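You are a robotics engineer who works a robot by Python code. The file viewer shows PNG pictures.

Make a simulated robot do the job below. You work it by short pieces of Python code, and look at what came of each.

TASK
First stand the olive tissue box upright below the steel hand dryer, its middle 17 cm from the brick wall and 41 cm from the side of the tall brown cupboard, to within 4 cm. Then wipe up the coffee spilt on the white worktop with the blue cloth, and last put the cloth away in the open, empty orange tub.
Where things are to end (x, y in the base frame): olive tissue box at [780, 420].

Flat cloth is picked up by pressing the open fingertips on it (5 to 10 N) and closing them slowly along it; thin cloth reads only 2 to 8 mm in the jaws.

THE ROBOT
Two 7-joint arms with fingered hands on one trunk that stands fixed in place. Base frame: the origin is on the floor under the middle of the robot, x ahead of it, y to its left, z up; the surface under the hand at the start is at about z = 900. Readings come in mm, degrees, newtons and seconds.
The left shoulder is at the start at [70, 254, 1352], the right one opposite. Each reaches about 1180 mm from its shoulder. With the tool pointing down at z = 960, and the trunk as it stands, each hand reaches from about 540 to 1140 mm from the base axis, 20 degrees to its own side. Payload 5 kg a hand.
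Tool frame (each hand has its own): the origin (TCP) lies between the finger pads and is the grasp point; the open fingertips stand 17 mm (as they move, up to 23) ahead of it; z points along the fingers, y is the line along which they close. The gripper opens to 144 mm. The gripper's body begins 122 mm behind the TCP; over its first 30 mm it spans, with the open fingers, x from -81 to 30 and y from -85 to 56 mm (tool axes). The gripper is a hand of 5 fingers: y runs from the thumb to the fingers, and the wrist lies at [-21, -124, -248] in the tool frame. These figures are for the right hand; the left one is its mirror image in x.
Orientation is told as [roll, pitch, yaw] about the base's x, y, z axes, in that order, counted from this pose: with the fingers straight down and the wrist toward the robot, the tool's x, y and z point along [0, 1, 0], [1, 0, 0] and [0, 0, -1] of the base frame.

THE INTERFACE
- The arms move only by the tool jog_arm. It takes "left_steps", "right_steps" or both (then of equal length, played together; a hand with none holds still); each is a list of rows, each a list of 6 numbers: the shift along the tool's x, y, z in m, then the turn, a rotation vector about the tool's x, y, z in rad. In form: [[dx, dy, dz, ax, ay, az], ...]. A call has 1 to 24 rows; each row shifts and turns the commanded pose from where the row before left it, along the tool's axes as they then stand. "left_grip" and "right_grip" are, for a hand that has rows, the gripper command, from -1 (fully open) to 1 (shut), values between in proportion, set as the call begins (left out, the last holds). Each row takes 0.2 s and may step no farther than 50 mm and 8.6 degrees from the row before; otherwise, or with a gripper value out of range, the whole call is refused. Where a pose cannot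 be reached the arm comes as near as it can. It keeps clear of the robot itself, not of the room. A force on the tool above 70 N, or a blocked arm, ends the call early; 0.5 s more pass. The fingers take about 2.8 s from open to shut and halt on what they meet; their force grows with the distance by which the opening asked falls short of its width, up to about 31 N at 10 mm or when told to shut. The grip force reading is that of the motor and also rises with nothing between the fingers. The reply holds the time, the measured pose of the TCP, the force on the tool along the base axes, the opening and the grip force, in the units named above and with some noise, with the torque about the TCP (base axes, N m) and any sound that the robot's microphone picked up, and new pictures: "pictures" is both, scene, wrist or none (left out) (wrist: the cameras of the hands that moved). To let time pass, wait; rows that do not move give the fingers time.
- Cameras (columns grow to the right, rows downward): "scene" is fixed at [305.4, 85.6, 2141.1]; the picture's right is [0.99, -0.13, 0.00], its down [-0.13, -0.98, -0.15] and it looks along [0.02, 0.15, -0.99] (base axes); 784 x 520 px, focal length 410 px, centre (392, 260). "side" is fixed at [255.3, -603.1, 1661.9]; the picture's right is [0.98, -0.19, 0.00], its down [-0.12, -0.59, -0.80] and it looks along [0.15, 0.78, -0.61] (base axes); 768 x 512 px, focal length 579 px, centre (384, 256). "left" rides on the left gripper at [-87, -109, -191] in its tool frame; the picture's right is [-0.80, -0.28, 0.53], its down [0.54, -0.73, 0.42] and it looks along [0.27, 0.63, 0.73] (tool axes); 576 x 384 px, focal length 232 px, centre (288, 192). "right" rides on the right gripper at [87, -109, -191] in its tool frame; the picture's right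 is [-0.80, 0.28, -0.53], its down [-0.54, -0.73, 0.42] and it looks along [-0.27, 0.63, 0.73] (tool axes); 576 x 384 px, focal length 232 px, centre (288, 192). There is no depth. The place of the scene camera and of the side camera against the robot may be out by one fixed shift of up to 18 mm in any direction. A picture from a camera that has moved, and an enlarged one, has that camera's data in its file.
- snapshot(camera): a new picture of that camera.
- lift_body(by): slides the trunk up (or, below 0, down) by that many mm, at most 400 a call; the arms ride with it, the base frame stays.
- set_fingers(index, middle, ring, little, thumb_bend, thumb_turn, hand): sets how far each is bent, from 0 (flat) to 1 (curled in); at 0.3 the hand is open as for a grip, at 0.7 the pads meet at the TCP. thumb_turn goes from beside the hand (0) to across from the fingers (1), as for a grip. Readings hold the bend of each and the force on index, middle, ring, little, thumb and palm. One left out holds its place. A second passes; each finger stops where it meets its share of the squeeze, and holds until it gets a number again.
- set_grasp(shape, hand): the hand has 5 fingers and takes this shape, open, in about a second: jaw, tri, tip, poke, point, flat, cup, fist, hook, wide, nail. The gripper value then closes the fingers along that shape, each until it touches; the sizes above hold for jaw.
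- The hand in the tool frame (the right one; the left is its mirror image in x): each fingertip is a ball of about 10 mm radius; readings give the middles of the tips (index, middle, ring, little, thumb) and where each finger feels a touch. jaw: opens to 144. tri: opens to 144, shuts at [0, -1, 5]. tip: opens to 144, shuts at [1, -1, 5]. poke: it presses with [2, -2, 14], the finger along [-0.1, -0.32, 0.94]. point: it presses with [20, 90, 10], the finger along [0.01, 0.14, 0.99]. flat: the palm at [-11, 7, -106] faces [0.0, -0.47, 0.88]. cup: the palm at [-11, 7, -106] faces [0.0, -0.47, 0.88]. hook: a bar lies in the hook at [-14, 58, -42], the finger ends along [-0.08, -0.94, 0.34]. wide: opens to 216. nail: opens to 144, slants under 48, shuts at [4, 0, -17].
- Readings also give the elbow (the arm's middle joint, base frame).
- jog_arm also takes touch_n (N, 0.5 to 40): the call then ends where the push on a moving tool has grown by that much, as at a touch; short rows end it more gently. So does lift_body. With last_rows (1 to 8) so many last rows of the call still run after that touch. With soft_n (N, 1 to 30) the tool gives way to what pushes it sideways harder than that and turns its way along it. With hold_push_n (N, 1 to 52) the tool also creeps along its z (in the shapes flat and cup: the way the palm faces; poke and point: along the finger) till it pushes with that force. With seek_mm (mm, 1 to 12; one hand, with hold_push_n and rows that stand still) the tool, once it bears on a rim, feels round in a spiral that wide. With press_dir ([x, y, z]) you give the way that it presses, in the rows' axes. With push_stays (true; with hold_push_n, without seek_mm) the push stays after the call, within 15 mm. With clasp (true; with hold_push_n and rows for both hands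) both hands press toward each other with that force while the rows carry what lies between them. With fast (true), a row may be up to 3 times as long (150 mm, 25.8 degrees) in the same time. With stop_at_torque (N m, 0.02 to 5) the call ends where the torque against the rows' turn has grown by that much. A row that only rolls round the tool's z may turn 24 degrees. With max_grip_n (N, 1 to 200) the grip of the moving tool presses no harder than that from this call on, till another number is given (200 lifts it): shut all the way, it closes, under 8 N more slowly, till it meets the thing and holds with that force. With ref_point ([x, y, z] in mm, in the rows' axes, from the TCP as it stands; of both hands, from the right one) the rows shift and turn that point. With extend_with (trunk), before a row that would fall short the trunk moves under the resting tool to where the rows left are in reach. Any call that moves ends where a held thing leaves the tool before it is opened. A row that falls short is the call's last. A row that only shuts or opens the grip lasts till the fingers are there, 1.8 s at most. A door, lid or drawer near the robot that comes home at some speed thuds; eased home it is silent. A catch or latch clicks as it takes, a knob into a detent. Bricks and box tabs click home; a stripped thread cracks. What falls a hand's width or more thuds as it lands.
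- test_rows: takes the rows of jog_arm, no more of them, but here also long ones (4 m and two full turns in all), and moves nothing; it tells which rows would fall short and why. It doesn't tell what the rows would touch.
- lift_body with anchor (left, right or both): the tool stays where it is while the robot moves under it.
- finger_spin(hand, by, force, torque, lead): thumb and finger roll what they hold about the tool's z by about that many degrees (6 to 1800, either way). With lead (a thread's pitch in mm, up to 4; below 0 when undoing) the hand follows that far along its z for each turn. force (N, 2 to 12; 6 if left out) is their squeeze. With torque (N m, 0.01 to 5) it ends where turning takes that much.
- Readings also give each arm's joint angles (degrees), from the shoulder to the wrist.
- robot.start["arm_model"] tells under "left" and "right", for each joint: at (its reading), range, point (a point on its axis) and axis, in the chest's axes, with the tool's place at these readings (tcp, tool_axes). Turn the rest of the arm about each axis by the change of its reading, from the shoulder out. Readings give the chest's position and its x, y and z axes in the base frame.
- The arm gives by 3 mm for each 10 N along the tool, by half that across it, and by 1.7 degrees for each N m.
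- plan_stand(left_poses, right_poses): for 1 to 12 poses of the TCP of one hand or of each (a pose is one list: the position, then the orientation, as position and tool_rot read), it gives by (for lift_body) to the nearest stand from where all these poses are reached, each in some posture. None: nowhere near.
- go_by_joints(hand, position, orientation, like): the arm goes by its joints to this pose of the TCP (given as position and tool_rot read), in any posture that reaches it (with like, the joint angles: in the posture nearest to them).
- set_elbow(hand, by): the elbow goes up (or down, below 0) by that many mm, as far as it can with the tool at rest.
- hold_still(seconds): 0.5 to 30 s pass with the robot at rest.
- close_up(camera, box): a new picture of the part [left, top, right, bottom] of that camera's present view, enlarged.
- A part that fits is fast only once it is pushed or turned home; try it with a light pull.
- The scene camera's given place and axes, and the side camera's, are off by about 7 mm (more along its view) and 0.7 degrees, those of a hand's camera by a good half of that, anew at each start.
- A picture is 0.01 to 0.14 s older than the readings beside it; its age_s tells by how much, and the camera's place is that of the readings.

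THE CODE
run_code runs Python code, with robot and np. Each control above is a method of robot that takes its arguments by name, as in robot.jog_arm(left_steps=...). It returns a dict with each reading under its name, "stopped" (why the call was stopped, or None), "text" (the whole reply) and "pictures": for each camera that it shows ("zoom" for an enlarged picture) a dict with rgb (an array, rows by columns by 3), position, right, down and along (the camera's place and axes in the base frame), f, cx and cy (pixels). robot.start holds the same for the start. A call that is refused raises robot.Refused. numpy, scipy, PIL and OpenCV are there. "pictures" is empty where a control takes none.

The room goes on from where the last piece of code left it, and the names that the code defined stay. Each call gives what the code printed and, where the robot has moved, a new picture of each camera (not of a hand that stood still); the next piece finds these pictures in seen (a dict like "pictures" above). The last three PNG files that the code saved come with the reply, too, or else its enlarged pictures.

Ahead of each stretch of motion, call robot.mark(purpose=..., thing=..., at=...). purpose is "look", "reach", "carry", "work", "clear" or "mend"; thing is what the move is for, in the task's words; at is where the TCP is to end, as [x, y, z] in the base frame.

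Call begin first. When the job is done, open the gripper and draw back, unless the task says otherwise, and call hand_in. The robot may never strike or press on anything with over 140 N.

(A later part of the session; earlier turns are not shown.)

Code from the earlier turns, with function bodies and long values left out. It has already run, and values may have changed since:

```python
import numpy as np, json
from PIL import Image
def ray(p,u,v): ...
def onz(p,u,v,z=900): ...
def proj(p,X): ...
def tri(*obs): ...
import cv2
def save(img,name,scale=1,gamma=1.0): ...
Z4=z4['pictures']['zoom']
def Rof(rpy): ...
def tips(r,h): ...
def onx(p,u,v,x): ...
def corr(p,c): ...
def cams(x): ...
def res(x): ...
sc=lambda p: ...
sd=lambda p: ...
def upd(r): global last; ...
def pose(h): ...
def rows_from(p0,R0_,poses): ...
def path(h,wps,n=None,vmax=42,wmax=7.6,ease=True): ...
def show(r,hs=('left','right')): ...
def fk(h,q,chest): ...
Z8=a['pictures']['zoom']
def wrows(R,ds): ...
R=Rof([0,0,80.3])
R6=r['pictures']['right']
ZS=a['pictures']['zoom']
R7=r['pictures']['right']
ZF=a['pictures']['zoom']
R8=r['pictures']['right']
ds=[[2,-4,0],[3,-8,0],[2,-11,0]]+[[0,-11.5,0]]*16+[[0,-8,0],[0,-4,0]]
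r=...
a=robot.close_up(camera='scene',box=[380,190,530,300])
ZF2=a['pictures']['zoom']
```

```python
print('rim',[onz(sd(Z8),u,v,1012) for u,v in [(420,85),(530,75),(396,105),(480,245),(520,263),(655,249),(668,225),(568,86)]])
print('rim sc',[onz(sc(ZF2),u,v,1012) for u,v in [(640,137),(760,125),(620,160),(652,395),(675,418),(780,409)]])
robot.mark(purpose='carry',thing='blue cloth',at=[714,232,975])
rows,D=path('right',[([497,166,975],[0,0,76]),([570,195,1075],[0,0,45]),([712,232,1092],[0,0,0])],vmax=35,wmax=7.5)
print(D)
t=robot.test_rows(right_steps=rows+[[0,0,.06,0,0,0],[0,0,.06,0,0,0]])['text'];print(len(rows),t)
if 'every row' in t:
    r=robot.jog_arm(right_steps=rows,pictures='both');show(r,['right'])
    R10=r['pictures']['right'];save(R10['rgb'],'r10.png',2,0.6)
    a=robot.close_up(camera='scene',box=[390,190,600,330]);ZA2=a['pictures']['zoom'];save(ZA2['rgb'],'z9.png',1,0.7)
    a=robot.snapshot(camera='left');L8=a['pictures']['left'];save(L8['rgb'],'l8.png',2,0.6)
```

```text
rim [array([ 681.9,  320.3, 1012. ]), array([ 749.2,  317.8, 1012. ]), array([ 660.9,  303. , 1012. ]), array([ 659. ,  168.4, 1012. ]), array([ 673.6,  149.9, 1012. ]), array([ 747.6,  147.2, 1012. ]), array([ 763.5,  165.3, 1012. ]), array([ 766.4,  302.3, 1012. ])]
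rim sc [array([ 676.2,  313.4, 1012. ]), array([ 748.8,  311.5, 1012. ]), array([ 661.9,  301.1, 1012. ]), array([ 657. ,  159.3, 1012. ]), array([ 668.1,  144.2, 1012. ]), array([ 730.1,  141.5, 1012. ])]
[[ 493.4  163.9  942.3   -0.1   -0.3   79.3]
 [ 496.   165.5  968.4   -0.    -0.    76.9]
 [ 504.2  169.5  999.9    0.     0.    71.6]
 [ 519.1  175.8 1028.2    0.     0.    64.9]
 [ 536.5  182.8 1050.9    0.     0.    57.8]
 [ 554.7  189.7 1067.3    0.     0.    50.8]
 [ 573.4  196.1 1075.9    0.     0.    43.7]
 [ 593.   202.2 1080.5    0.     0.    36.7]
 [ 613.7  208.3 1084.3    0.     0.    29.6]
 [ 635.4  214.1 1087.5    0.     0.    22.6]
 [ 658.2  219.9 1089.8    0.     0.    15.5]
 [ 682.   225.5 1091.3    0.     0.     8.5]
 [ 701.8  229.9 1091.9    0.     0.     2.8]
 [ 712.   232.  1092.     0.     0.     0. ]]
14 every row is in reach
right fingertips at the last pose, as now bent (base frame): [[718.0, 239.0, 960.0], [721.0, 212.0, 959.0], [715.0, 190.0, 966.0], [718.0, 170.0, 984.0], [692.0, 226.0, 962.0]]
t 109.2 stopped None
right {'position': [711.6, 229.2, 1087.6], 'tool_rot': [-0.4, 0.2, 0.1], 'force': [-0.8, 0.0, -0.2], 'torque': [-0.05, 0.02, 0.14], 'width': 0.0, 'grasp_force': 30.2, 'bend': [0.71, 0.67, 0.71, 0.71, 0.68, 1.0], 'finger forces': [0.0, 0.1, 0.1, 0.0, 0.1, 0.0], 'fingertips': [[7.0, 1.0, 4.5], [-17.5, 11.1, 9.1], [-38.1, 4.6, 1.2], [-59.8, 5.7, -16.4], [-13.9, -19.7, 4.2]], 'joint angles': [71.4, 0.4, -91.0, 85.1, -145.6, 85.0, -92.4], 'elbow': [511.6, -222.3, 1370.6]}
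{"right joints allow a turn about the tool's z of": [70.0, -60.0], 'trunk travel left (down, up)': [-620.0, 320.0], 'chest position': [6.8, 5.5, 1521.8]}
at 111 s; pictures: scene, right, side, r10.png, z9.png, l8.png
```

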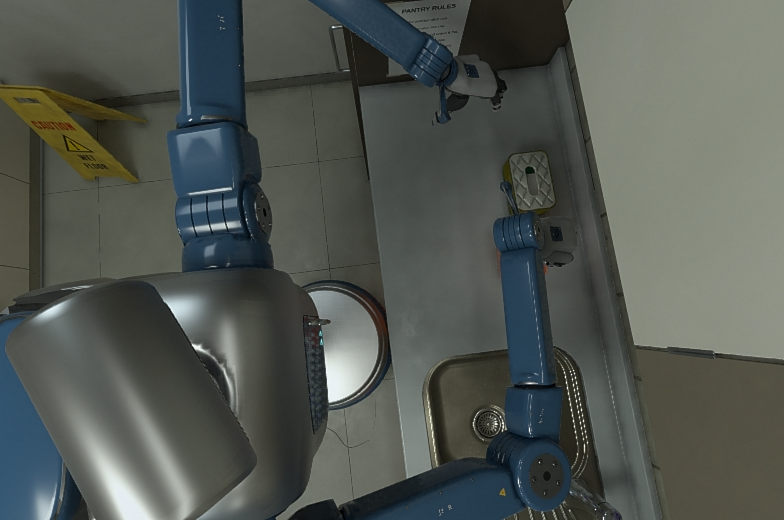

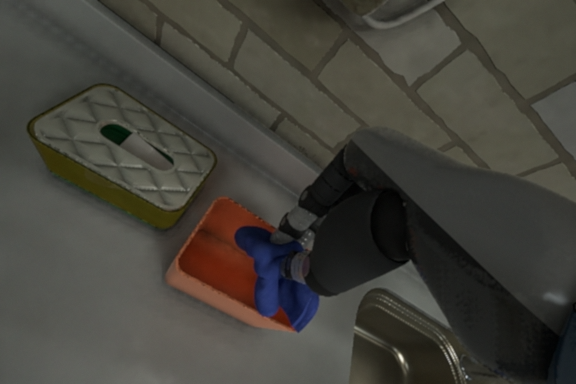

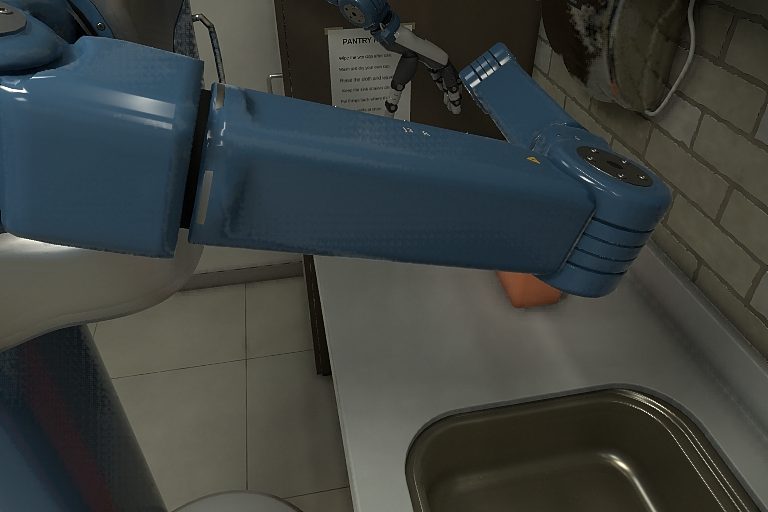

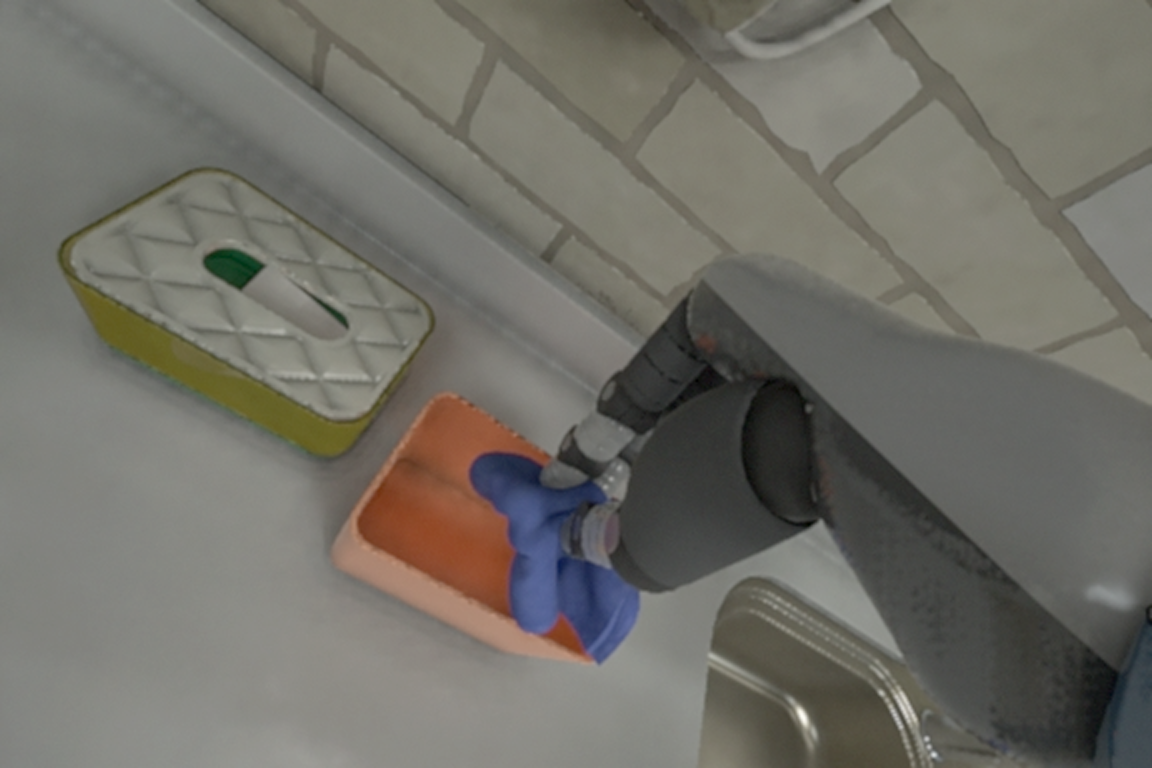

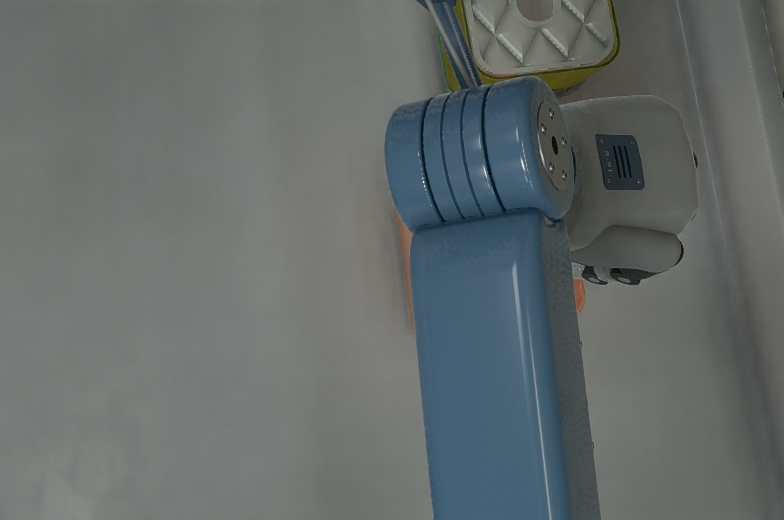

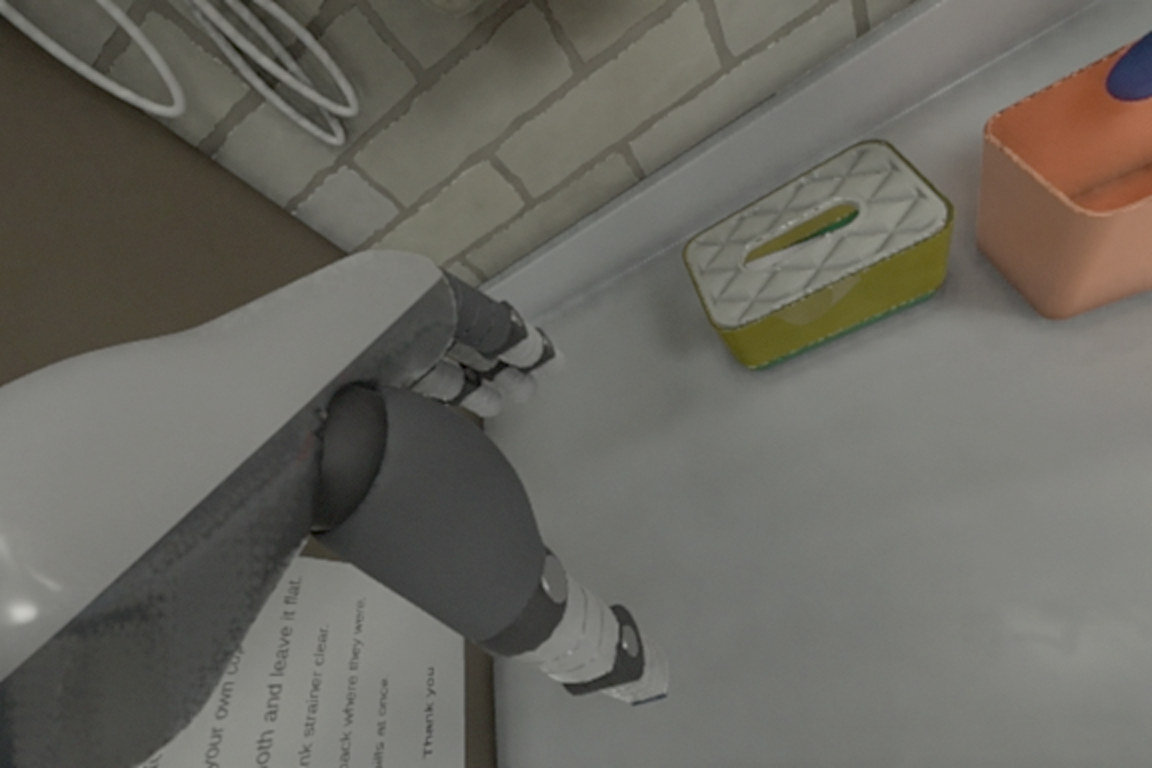

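```python
p,R=pose('right')
for dz in (20,40,55):
    print(dz,[onz(R10,u/2,v/2,p[2]-dz) for u,v in [(598,664),(535,633),(512,600),(472,475),(500,453),(638,600)]])
print('rim',[onz(R10,u/2,v/2,1010) for u,v in [(441,394),(356,530),(460,597),(590,662),(520,437)]])
print('cloth tip',tri((R10,474/2,470/2),(L8,1110/2,90/2)))
def enh(img,name):
    a=cv2.GaussianBlur(img.astype(np.float32),(0,0),1.5);m=np.median(a.reshape(-1,3),axis=0)
    Image.fromarray(np.clip((a-m)*7+128,0,255).astype(np.uint8)).save(name)
a=robot.close_up(camera='scene',box=[385,205,505,310]);enh(a['pictures']['zoom']['rgb'],'e1.png')
a=robot.close_up(camera='side',box=[340,265,500,365]);enh(a['pictures']['zoom']['rgb'],'e2.png')
enh(ZF['rgb'],'e0.png')
```

```text
20 [array([ 648.7,  176.3, 1067.6]), array([ 648.6,  212.9, 1067.6]), array([ 656.6,  229.1, 1067.6]), array([ 698.8,  271.7, 1067.6]), array([ 716.8,  263.8, 1067.6]), array([ 685. ,  161. , 1067.6])]
40 [array([ 652.9,  163. , 1047.6]), array([ 652.9,  203.1, 1047.6]), array([ 661.6,  220.8, 1047.6]), array([ 707.8,  267.5, 1047.6]), array([ 727.5,  258.8, 1047.6]), array([ 692.7,  146.3, 1047.6])]
55 [array([ 656.1,  153. , 1032.6]), array([ 656. ,  195.7, 1032.6]), array([ 665.3,  214.6, 1032.6]), array([ 714.5,  264.2, 1032.6]), array([ 735.5,  255.1, 1032.6]), array([ 698.4,  135.2, 1032.6])]
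rim [array([ 761.7,  301.5, 1010. ]), array([ 666.8,  300.8, 1010. ]), array([ 660.3,  234.7, 1010. ]), array([ 659.9,  143.8, 1010. ]), array([ 765.8,  241.5, 1010. ])]
cloth tip (array([ 721.3,  265.1, 1029.5]), [2.4, 2.4])
at 114 s; pictures: e1.png, e2.png, e0.png
```

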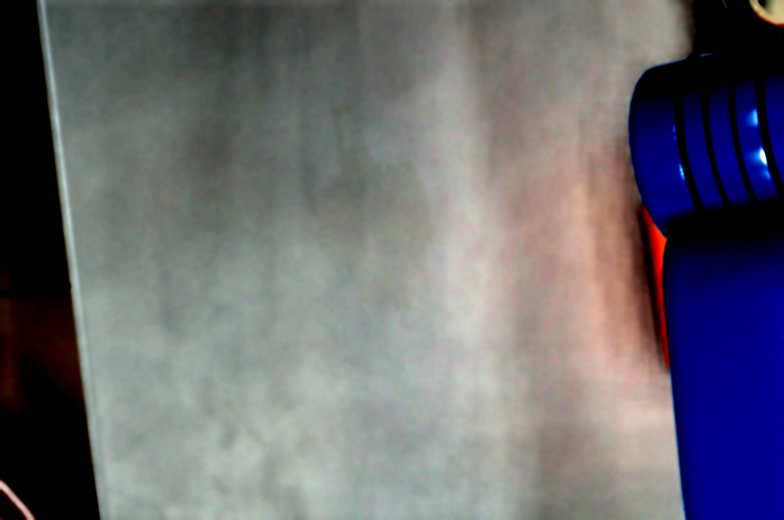

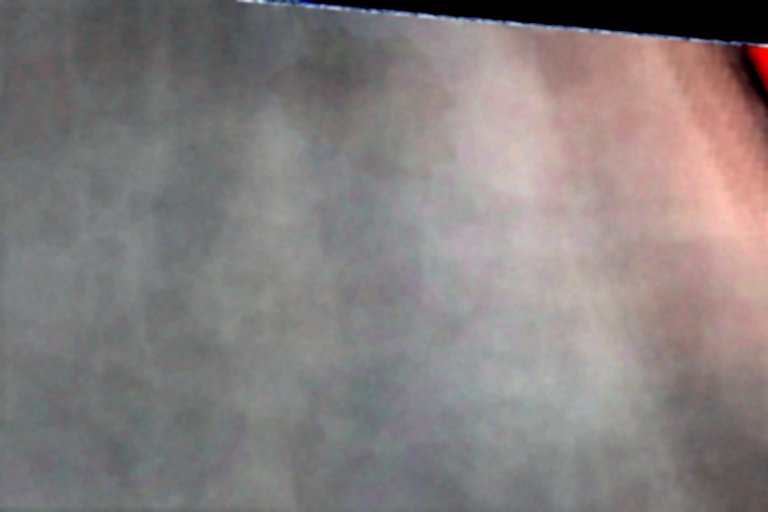

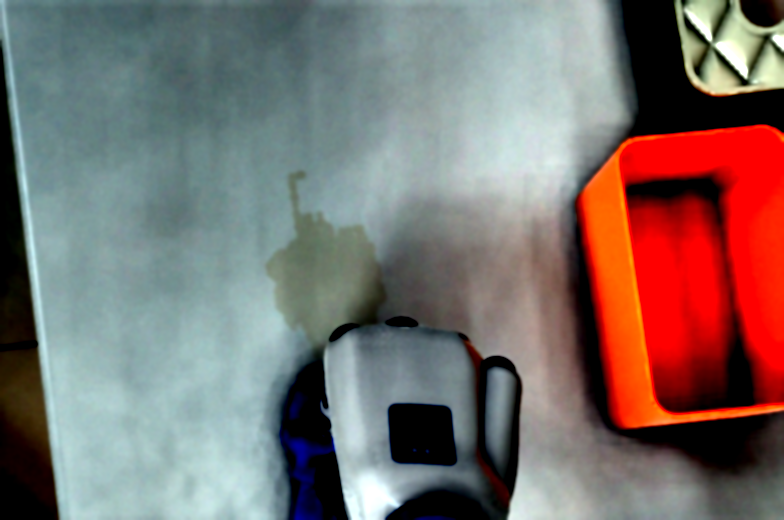

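```python
rows,D=path('right',[([728,241,1070],[0,0,0]),([728,243,1032],[0,0,0])],vmax=16)
r=robot.jog_arm(right_steps=rows,pictures='wrist');show(r,['right'])
R11=r['pictures']['right']
a=robot.close_up(camera='right',box=[150,170,420,350]);save(a['pictures']['zoom']['rgb'],'zr.png',1.6,0.6)
a=robot.close_up(camera='left',box=[450,0,576,130]);save(a['pictures']['zoom']['rgb'],'zl.png',1.2,0.6)
```

```text
t 117.9 stopped None
right {'position': [729.3, 242.8, 1030.7], 'tool_rot': [-0.2, -0.1, 0.2], 'force': [-0.5, -0.5, -0.2], 'torque': [-0.01, 0.02, 0.1], 'width': 0.0, 'grasp_force': 30.8, 'bend': [0.71, 0.67, 0.71, 0.71, 0.68, 1.0], 'finger forces': [0.0, 0.0, 0.1, 0.1, 0.1, 0.0], 'fingertips': [[7.0, 1.0, 4.5], [-17.5, 11.1, 9.1], [-39.7, 2.2, 0.3], [-59.8, 5.7, -16.4], [-13.9, -19.7, 4.2]], 'joint angles': [67.9, -2.2, -93.1, 77.2, -148.8, 79.2, -92.9], 'elbow': [502.0, -199.3, 1346.3]}
{"right joints allow a turn about the tool's z of": [60.0, -60.0], 'trunk travel left (down, up)': [-620.0, 320.0], 'chest position': [6.9, 6.0, 1523.9]}
at 120 s; pictures: scene, right, side, zr.png, zl.png
```

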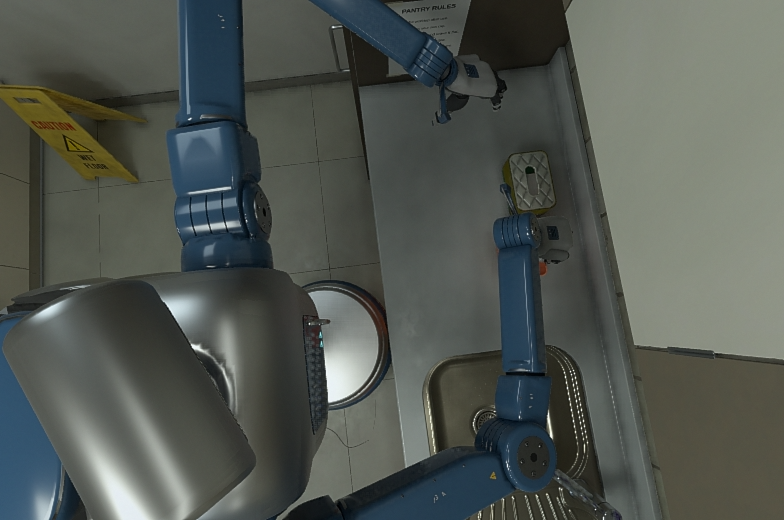

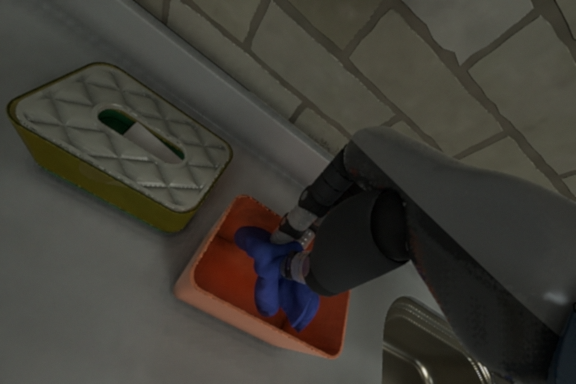

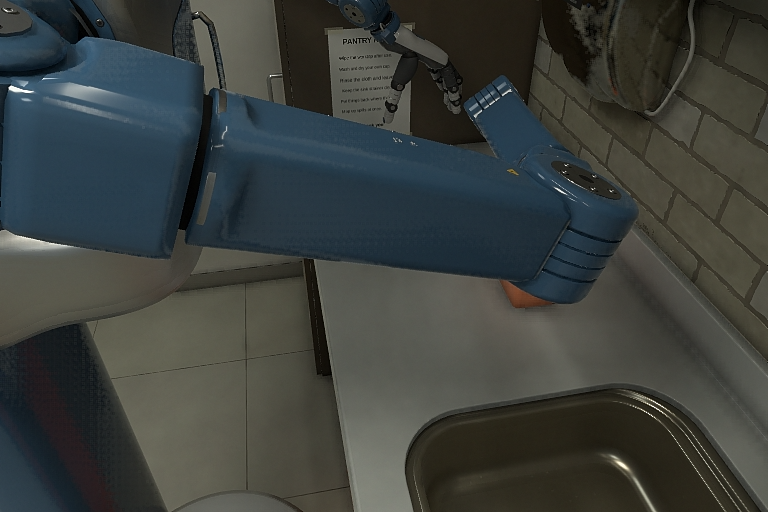

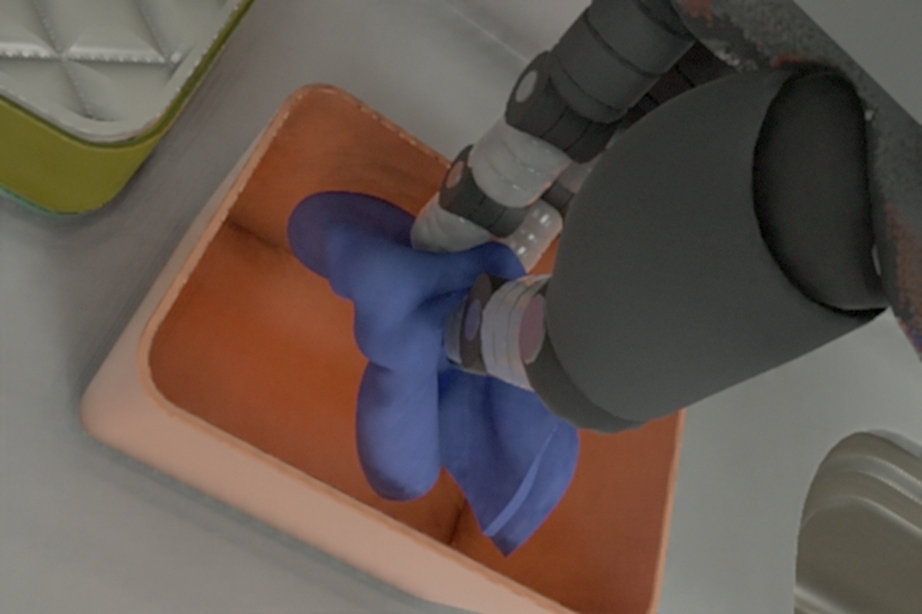

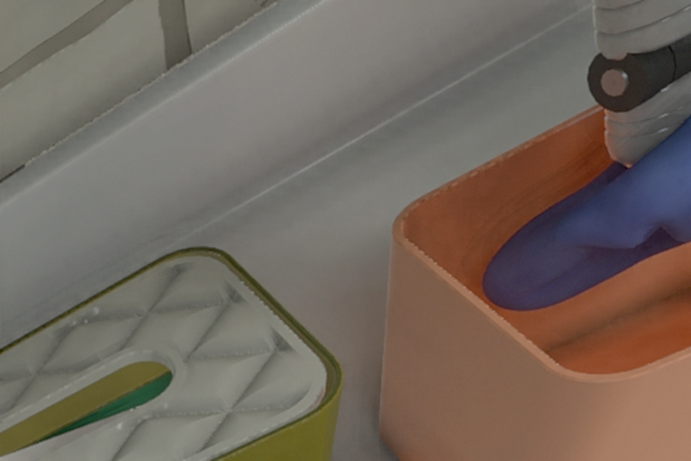

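```python
R=Rof([0,0,0])
ds=[[-1,0,-6],[-2,0,-7],[-3,-1,-7],[-3,-1,-7],[-3,-1,-7],[-2,-1,-6],[0,0,-4]]
r=robot.jog_arm(right_steps=wrows(R,ds),touch_n=4);show(r,['right'])
if r['right_position'][2]<1000:
    robot.mark(purpose='clear',thing='blue cloth',at=[715,239,987])
    r=robot.jog_arm(right_steps=[[0]*6]*6,right_grip=0.42,pictures='wrist');show(r,['right'])
a=robot.close_up(camera='right',box=[150,170,420,383]);save(a['pictures']['zoom']['rgb'],'zr.png',1.6,0.6)
a=robot.close_up(camera='left',box=[450,0,576,130]);save(a['pictures']['zoom']['rgb'],'zl.png',1.2,0.6)
```

```text
t 123.4 stopped stopped in row 3 (right hand): the force on the tool changed by as much as was asked; the commanded pose now lies on the row's line, as far along as the tool got
right {'position': [726.2, 244.1, 1023.1], 'tool_rot': [-0.3, -0.2, 0.2], 'force': [-0.9, -0.3, 0.6], 'torque': [-0.05, 0.04, 0.1], 'width': 0.0, 'grasp_force': 31.1, 'bend': [0.71, 0.67, 0.71, 0.71, 0.68, 1.0], 'finger forces': [0.0, 1.2, 0.0, 0.0, 0.0, 0.1], 'fingertips': [[7.0, 1.0, 4.5], [-17.5, 11.1, 9.1], [-39.7, 2.2, 0.3], [-59.8, 5.7, -16.4], [-13.9, -19.7, 4.2]], 'touch': [None, [-17.8, 32.4, 5.4], None, None, None], 'joint angles': [67.5, -2.5, -93.7, 76.8, -149.3, 78.7, -92.4], 'elbow': [500.0, -198.8, 1340.5]}
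{"right joints allow a turn about the tool's z of": [60.0, -60.0], 'trunk travel left (down, up)': [-622.0, 318.0], 'chest position': [7.0, 6.1, 1523.9], 'stopped in row 3 (right hand)': "the force on the tool changed by as much as was asked; the commanded pose now lies on the row's line, as far along as the tool got"}
at 125 s; pictures: scene, right, side, zr.png, zl.png
```

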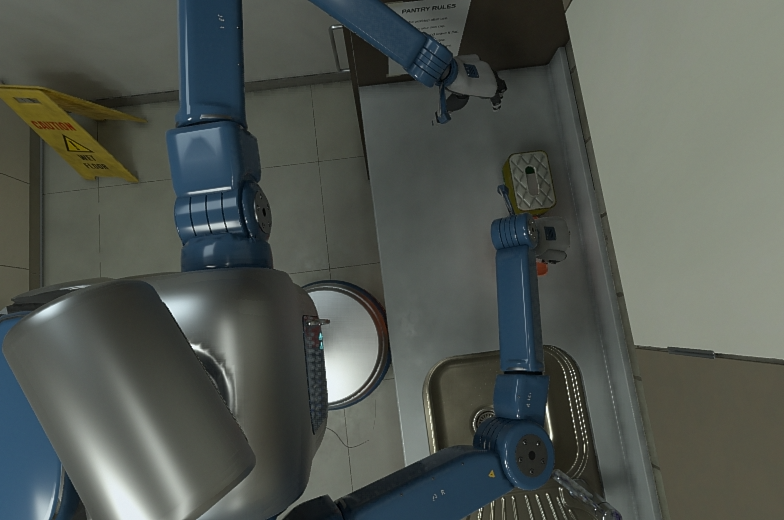

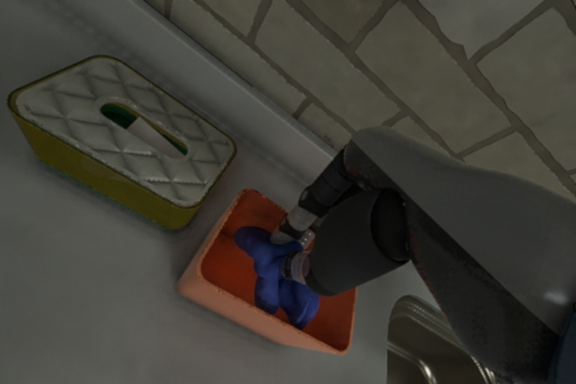

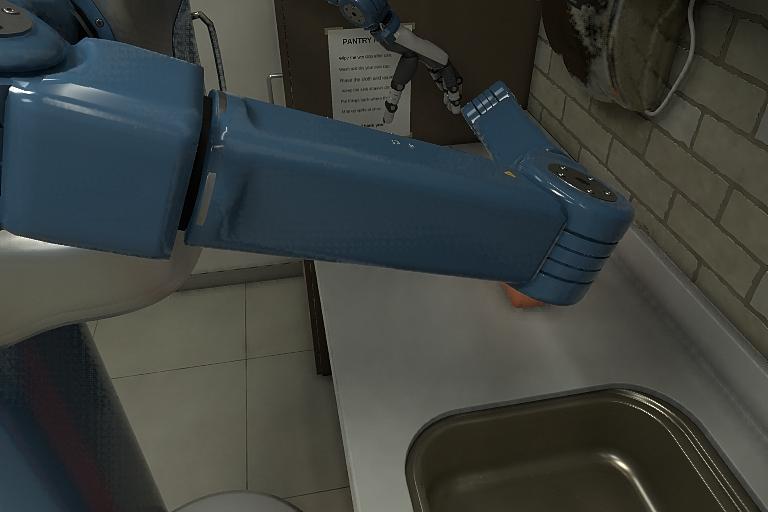

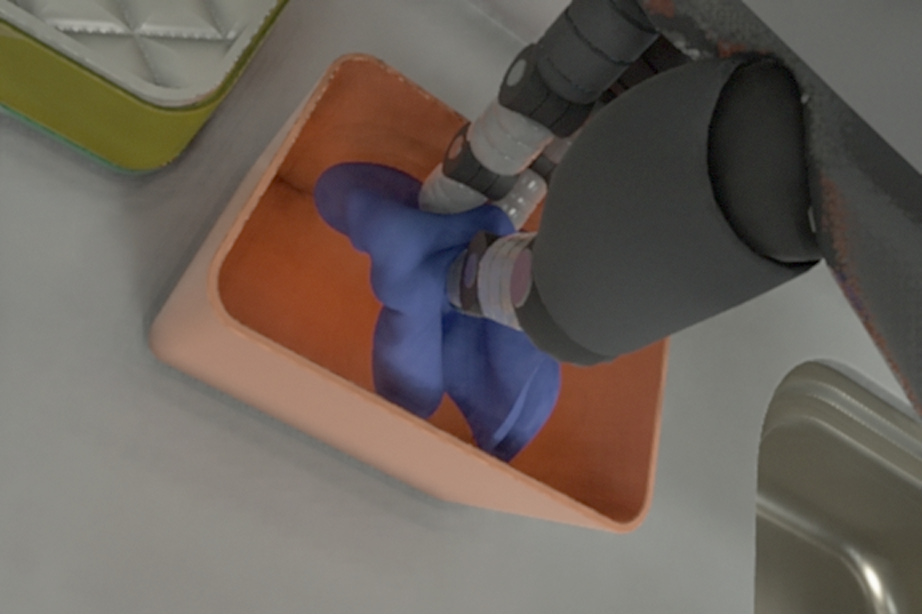

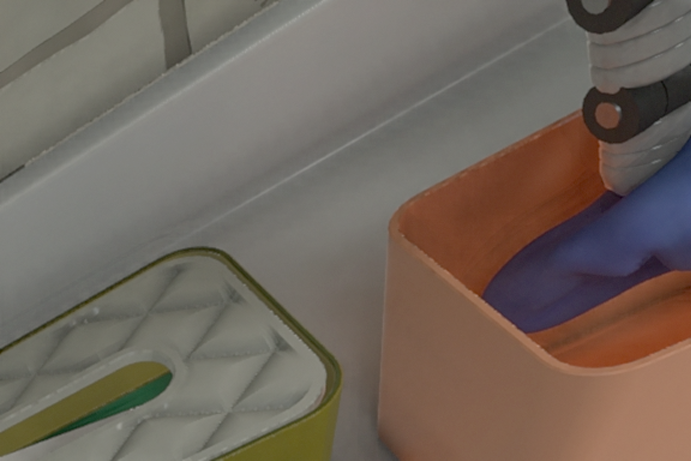

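```python
a=robot.close_up(camera='right',box=[150,170,420,383]);ZR=a['pictures']['zoom'];print(ZR['rgb'].shape)
k=1.6
for u,v in [(385,65),(455,113),(232,322),(380,403),(600,525),(652,500),(667,345),(330,70),(217,270)]:print(onz(ZR,u/k,v/k,1018))
```

```text
(384, 576, 3)
[ 762.3  290.4 1018. ]
[ 761.5  258.3 1018. ]
[ 662.6  296.3 1018. ]
[ 660.9  247.7 1018. ]
[ 657.4  162.1 1018. ]
[ 671.2  141.4 1018. ]
[ 724.2  141.6 1018. ]
[ 747.6  306.9 1018. ]
[ 672.7  306.7 1018. ]
at 127 s; pictures: 100_zoom.png
```

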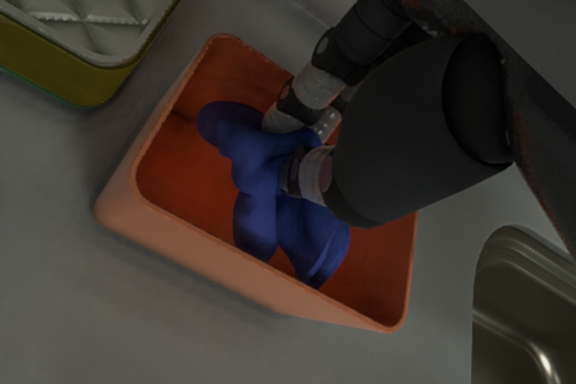

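```python
robot.mark(purpose='carry',thing='blue cloth',at=[707,240,1010])
ds=[[-6,-1,0],[-7,-1,-2],[-5,-1,-4],[-1,-1,-4],[0,0,-3]]
r=robot.jog_arm(right_steps=wrows(R,ds),touch_n=4);show(r,['right'])
if r['stopped'] is None:
    robot.mark(purpose='clear',thing='blue cloth',at=[707,240,1010])
    r=robot.jog_arm(right_steps=[[0]*6]*6,right_grip=0.5,pictures='wrist');show(r,['right'])
a=robot.close_up(camera='right',box=[150,170,420,383]);save(a['pictures']['zoom']['rgb'],'zr.png',1.6,0.6)
a=robot.close_up(camera='left',box=[450,0,576,130]);save(a['pictures']['zoom']['rgb'],'zl.png',1.2,0.6)
```

```text
t 129.4 stopped None
right {'position': [709.8, 240.8, 1009.3], 'tool_rot': [-0.2, -0.1, -0.1], 'force': [-0.9, -0.2, 0.0], 'torque': [0.02, 0.06, 0.12], 'width': 0.0, 'grasp_force': 31.0, 'bend': [0.71, 0.67, 0.71, 0.71, 0.68, 1.0], 'finger forces': [0.0, 0.0, 0.0, 0.0, 0.0, 0.0], 'fingertips': [[7.0, 1.0, 4.5], [-17.5, 11.1, 9.1], [-39.7, 2.2, 0.3], [-59.8, 5.7, -16.4], [-13.9, -19.7, 4.2]], 'joint angles': [66.5, -1.9, -94.9, 78.9, -150.3, 79.7, -90.2], 'elbow': [496.8, -202.6, 1332.3]}
{"right joints allow a turn about the tool's z of": [60.0, -60.0], 'trunk travel left (down, up)': [-622.0, 318.0], 'chest position': [6.9, 6.2, 1523.9]}
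t 132.2 stopped None
right {'position': [710.3, 240.5, 1011.0], 'tool_rot': [-0.2, -0.2, -0.2], 'force': [1.4, -0.1, 3.2], 'mean force': [-0.02, -0.3, 1.74], 'torque': [-0.05, -0.03, 0.02], 'width': 33.4, 'grasp_force': 0.0, 'bend': [0.6, 0.62, 0.6, 0.6, 0.61, 1.0], 'finger forces': [0.0, 6.6, 0.1, 0.0, 7.3, 0.0], 'fingertips': [[9.0, 27.7, 6.0], [-15.9, 25.2, 4.8], [-39.1, 28.5, 0.1], [-59.0, 32.3, -18.5], [0.0, -24.7, 3.9]], 'touch': [None, [-15.9, 56.8, -7.1], None, None, [-1.3, -42.3, -8.1]], 'joint angles': [66.6, -2.0, -94.8, 78.9, -150.3, 79.9, -90.0], 'elbow': [497.3, -202.3, 1334.5]}
{"right joints allow a turn about the tool's z of": [60.0, -60.0], 'trunk travel left (down, up)': [-622.0, 318.0], 'chest position': [6.7, 6.0, 1523.9]}
at 134 s; pictures: scene, right, side, zr.png, zl.png
```

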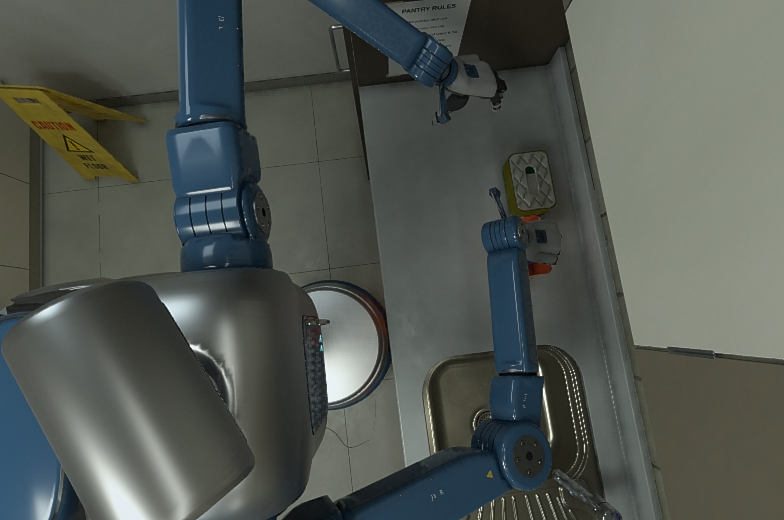

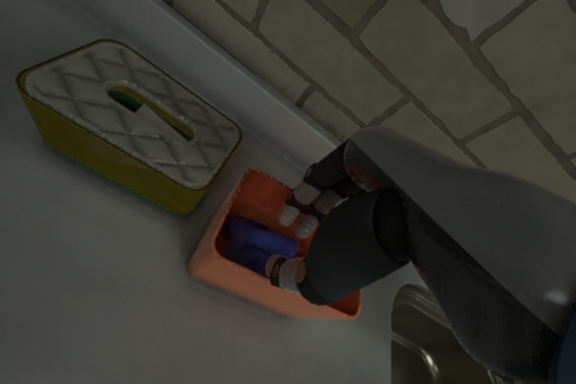

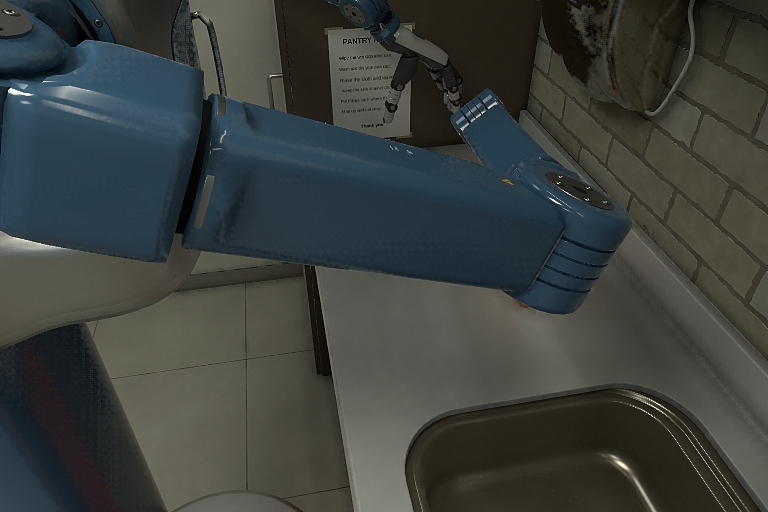

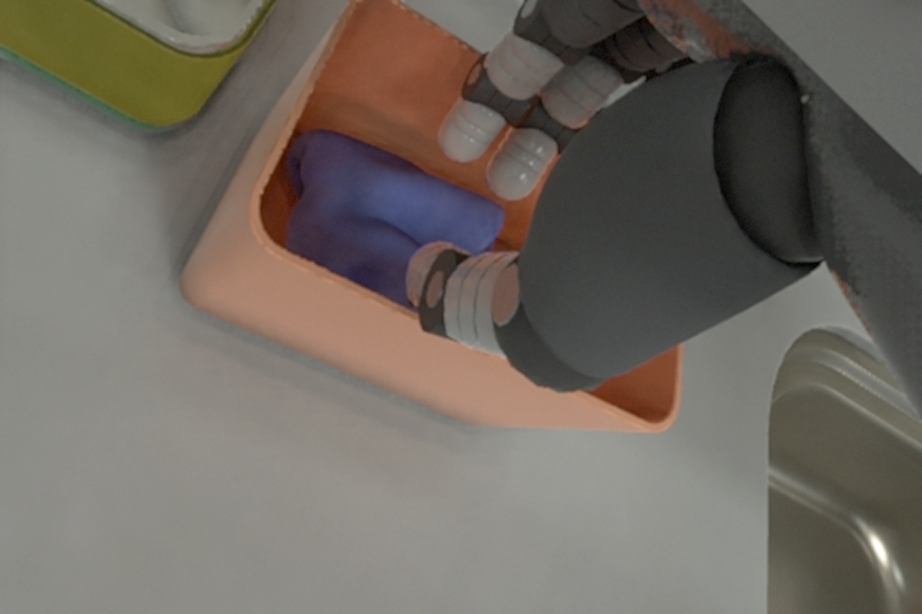

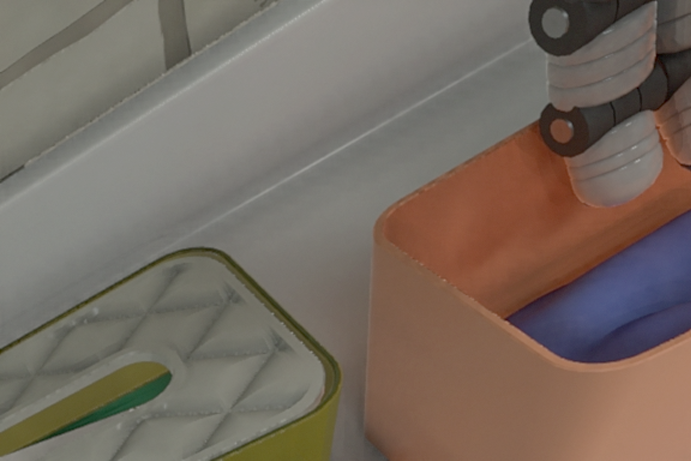

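```python
robot.mark(purpose='clear',thing='orange tub',at=[560,-20,1150])
r=robot.jog_arm(right_steps=[[0]*6]*2,right_grip=0.76);show(r,['right'])
if max(r['right_finger forces'])<1.5:
    r=robot.jog_arm(right_steps=wrows(R,[[0,0,8],[0,0,16],[0,0,20],[-2,-2,14]]));show(r,['right'])
    if r['stopped'] is None and max(r['right_finger forces'])<1 and abs(r['right_force'][2])<2:
        rows,D=path('right',[([680,190,1105],[0,0,5]),([560,-20,1150],[0,0,25])],vmax=38)
        t=robot.test_rows(right_steps=rows)['text'];print(t)
        if 'every row' in t:
            r=robot.jog_arm(right_steps=rows,right_grip=-1,pictures='both');show(r)
a=robot.close_up(camera='scene',box=[400,140,630,300]);ZE=a['pictures']['zoom'];save(ZE['rgb'],'ze.png',1,0.7)
a=robot.close_up(camera='scene',box=[385,205,505,310]);enh(a['pictures']['zoom']['rgb'],'e1.png')
```

```text
t 136.1 stopped None
right {'position': [709.6, 241.6, 1009.8], 'tool_rot': [-0.2, -0.2, -0.2], 'force': [0.3, 0.5, -1.2], 'mean force': [0.06, 0.01, 3.41], 'torque': [0.01, 0.03, 0.01], 'width': 20.1, 'grasp_force': 12.8, 'bend': [0.68, 0.66, 0.65, 0.64, 0.65, 1.0], 'finger forces': [0.0, 0.0, 0.1, 0.1, 0.0, 0.1], 'fingertips': [[9.3, 15.3, 4.4], [-15.7, 19.6, 5.0], [-38.4, 20.2, 0.1], [-60.8, 24.6, -17.0], [2.0, -12.5, 2.6]], 'joint angles': [66.5, -1.9, -94.9, 78.9, -150.4, 79.8, -90.0], 'elbow': [498.6, -204.7, 1334.9]}
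{"right joints allow a turn about the tool's z of": [60.0, -60.0], 'trunk travel left (down, up)': [-622.0, 318.0], 'chest position': [6.9, 6.1, 1523.9]}
t 137.8 stopped None
right {'position': [707.3, 238.8, 1065.6], 'tool_rot': [-0.1, -0.3, -0.2], 'force': [0.8, 0.5, -0.4], 'torque': [0.03, 0.05, 0.04], 'width': 17.3, 'grasp_force': 0.1, 'bend': [0.65, 0.65, 0.65, 0.65, 0.65, 1.0], 'finger forces': [0.0, 0.1, 0.0, 0.0, 0.1, 0.0], 'fingertips': [[8.8, 19.1, 6.2], [-15.5, 19.2, 6.0], [-38.4, 20.2, 0.1], [-61.2, 22.4, -17.5], [0.5, -19.7, 4.5]], 'joint angles': [69.6, -0.8, -92.1, 83.5, -147.7, 84.2, -91.0], 'elbow': [510.2, -211.6, 1356.5]}
{"right joints allow a turn about the tool's z of": [70.0, -60.0], 'trunk travel left (down, up)': [-622.0, 318.0], 'chest position': [6.6, 5.8, 1523.5]}
every row is in reach
right fingertips at the last pose, as now bent (base frame): [[573.0, -5.0, 1145.0], [584.0, -27.0, 1145.0], [594.0, -48.0, 1151.0], [606.0, -67.0, 1169.0], [542.0, -29.0, 1147.0]]
t 141.0 stopped None
left {'position': [578.4, 589.9, 1119.4], 'tool_rot': [0.2, 0.0, 10.2], 'force': [0.0, 0.9, 0.0], 'torque': [-0.04, 0.02, -0.01], 'width': 134.9, 'grasp_force': 0.1, 'bend': [0.31, 0.3, 0.3, 0.31, 0.34, 0.97], 'finger forces': [0.1, 0.0, 0.1, 0.0, 0.0, 0.0], 'fingertips': [[-8.2, 81.9, 3.5], [16.1, 81.8, 6.4], [38.3, 83.0, 1.3], [61.4, 79.3, -25.9], [0.4, -82.8, 3.1]], 'joint angles': [4.2, 99.7, -32.4, 117.9, 47.1, -35.5, 62.7], 'elbow': [95.1, 720.3, 1585.9]}
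right {'position': [562.8, -18.5, 1150.0], 'tool_rot': [-0.1, 0.1, 25.1], 'force': [-0.3, 0.1, 0.0], 'torque': [-0.04, 0.01, 0.02], 'width': 137.0, 'grasp_force': 0.0, 'bend': [0.3, 0.3, 0.3, 0.31, 0.33, 0.97], 'finger forces': [0.0, 0.0, 0.1, 0.1, 0.0, 0.0], 'fingertips': [[8.6, 81.2, 5.7], [-15.4, 81.4, 4.5], [-38.8, 83.1, -0.1], [-61.3, 79.0, -25.7], [0.0, -84.2, 2.2]], 'joint angles': [75.2, 39.6, -93.2, 131.8, -142.3, 75.4, -107.1], 'elbow': [440.8, -527.2, 1423.6]}
{"right joints allow a turn about the tool's z of": [300.0, -50.0], 'trunk travel left (down, up)': [-622.0, 318.0], 'chest position': [6.3, 2.7, 1522.2]}
at 143 s; pictures: scene, right, side, ze.png, e1.png
```

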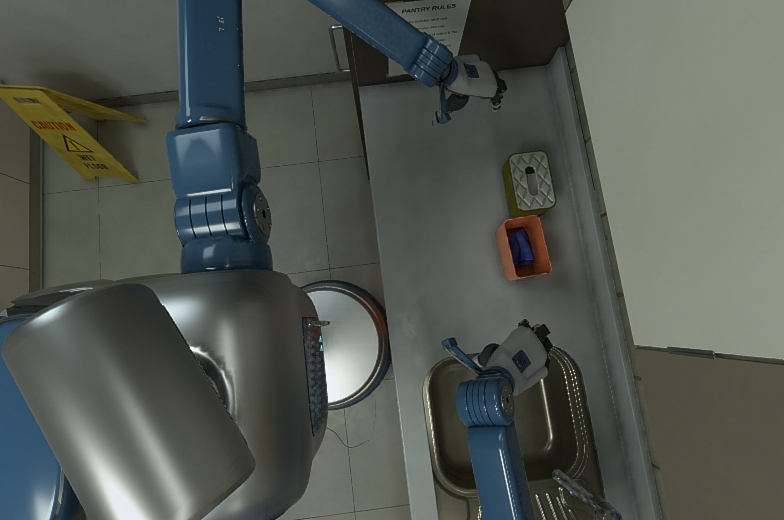

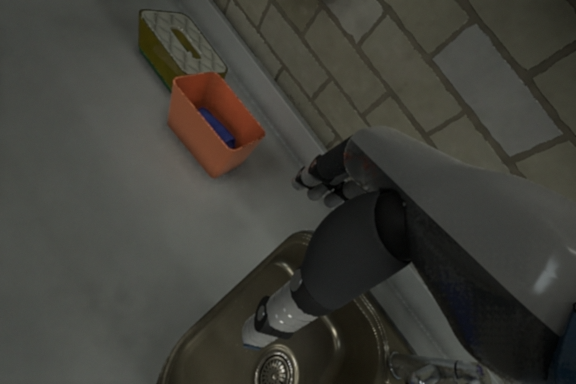

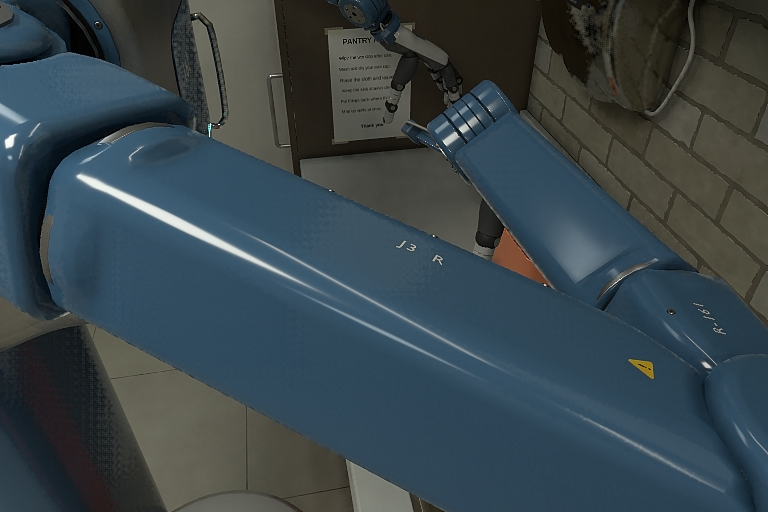

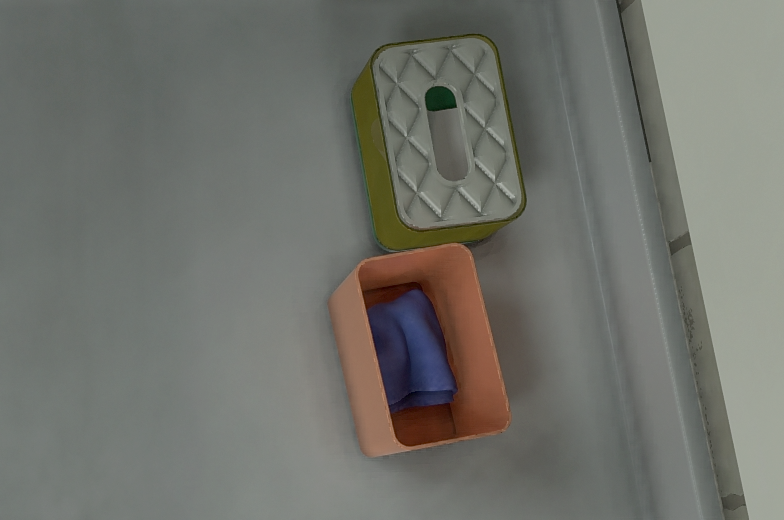

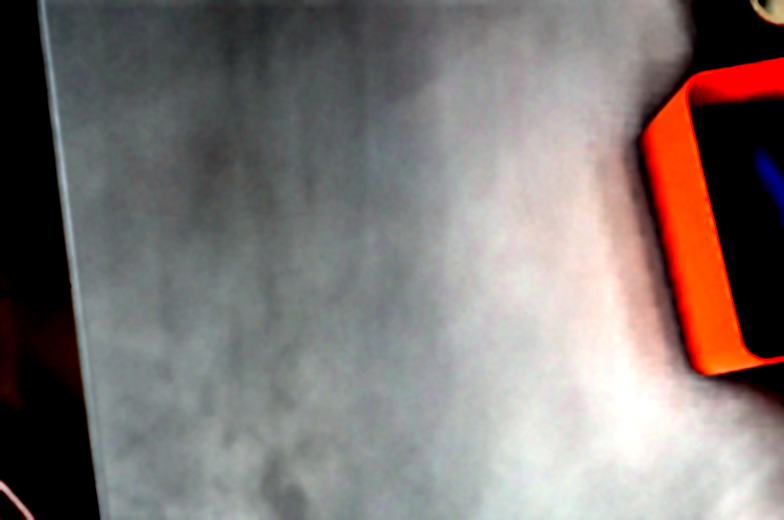

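```python
print('box',(onz(sc(ZE),439,85,985)+onz(sc(ZE),456,182,985))/2)
new=np.array([onz(sc(ZE),u,v,1018) for u,v in [(362,262),(468,246),(508,428),(402,446)]])
old=np.array([onz(sc(Z4),u,v,1018) for u,v in [(458,143),(616,130),(657,397),(495,412)]])
ang=lambda c:np.degrees(np.arctan2(*((c[0]+c[1]-c[2]-c[3])[[1,0]])))
print('tub shift',new.mean(0)-old.mean(0),'turn',ang(new)-ang(old))
```

```text
box [776.  422.7 985. ]
tub shift [9.9 1.3 0. ] turn 3.9832131950152103
at 143 s; pictures: none, as the robot has not moved
```

Request:
hand_in()

```text
Handed in.
```

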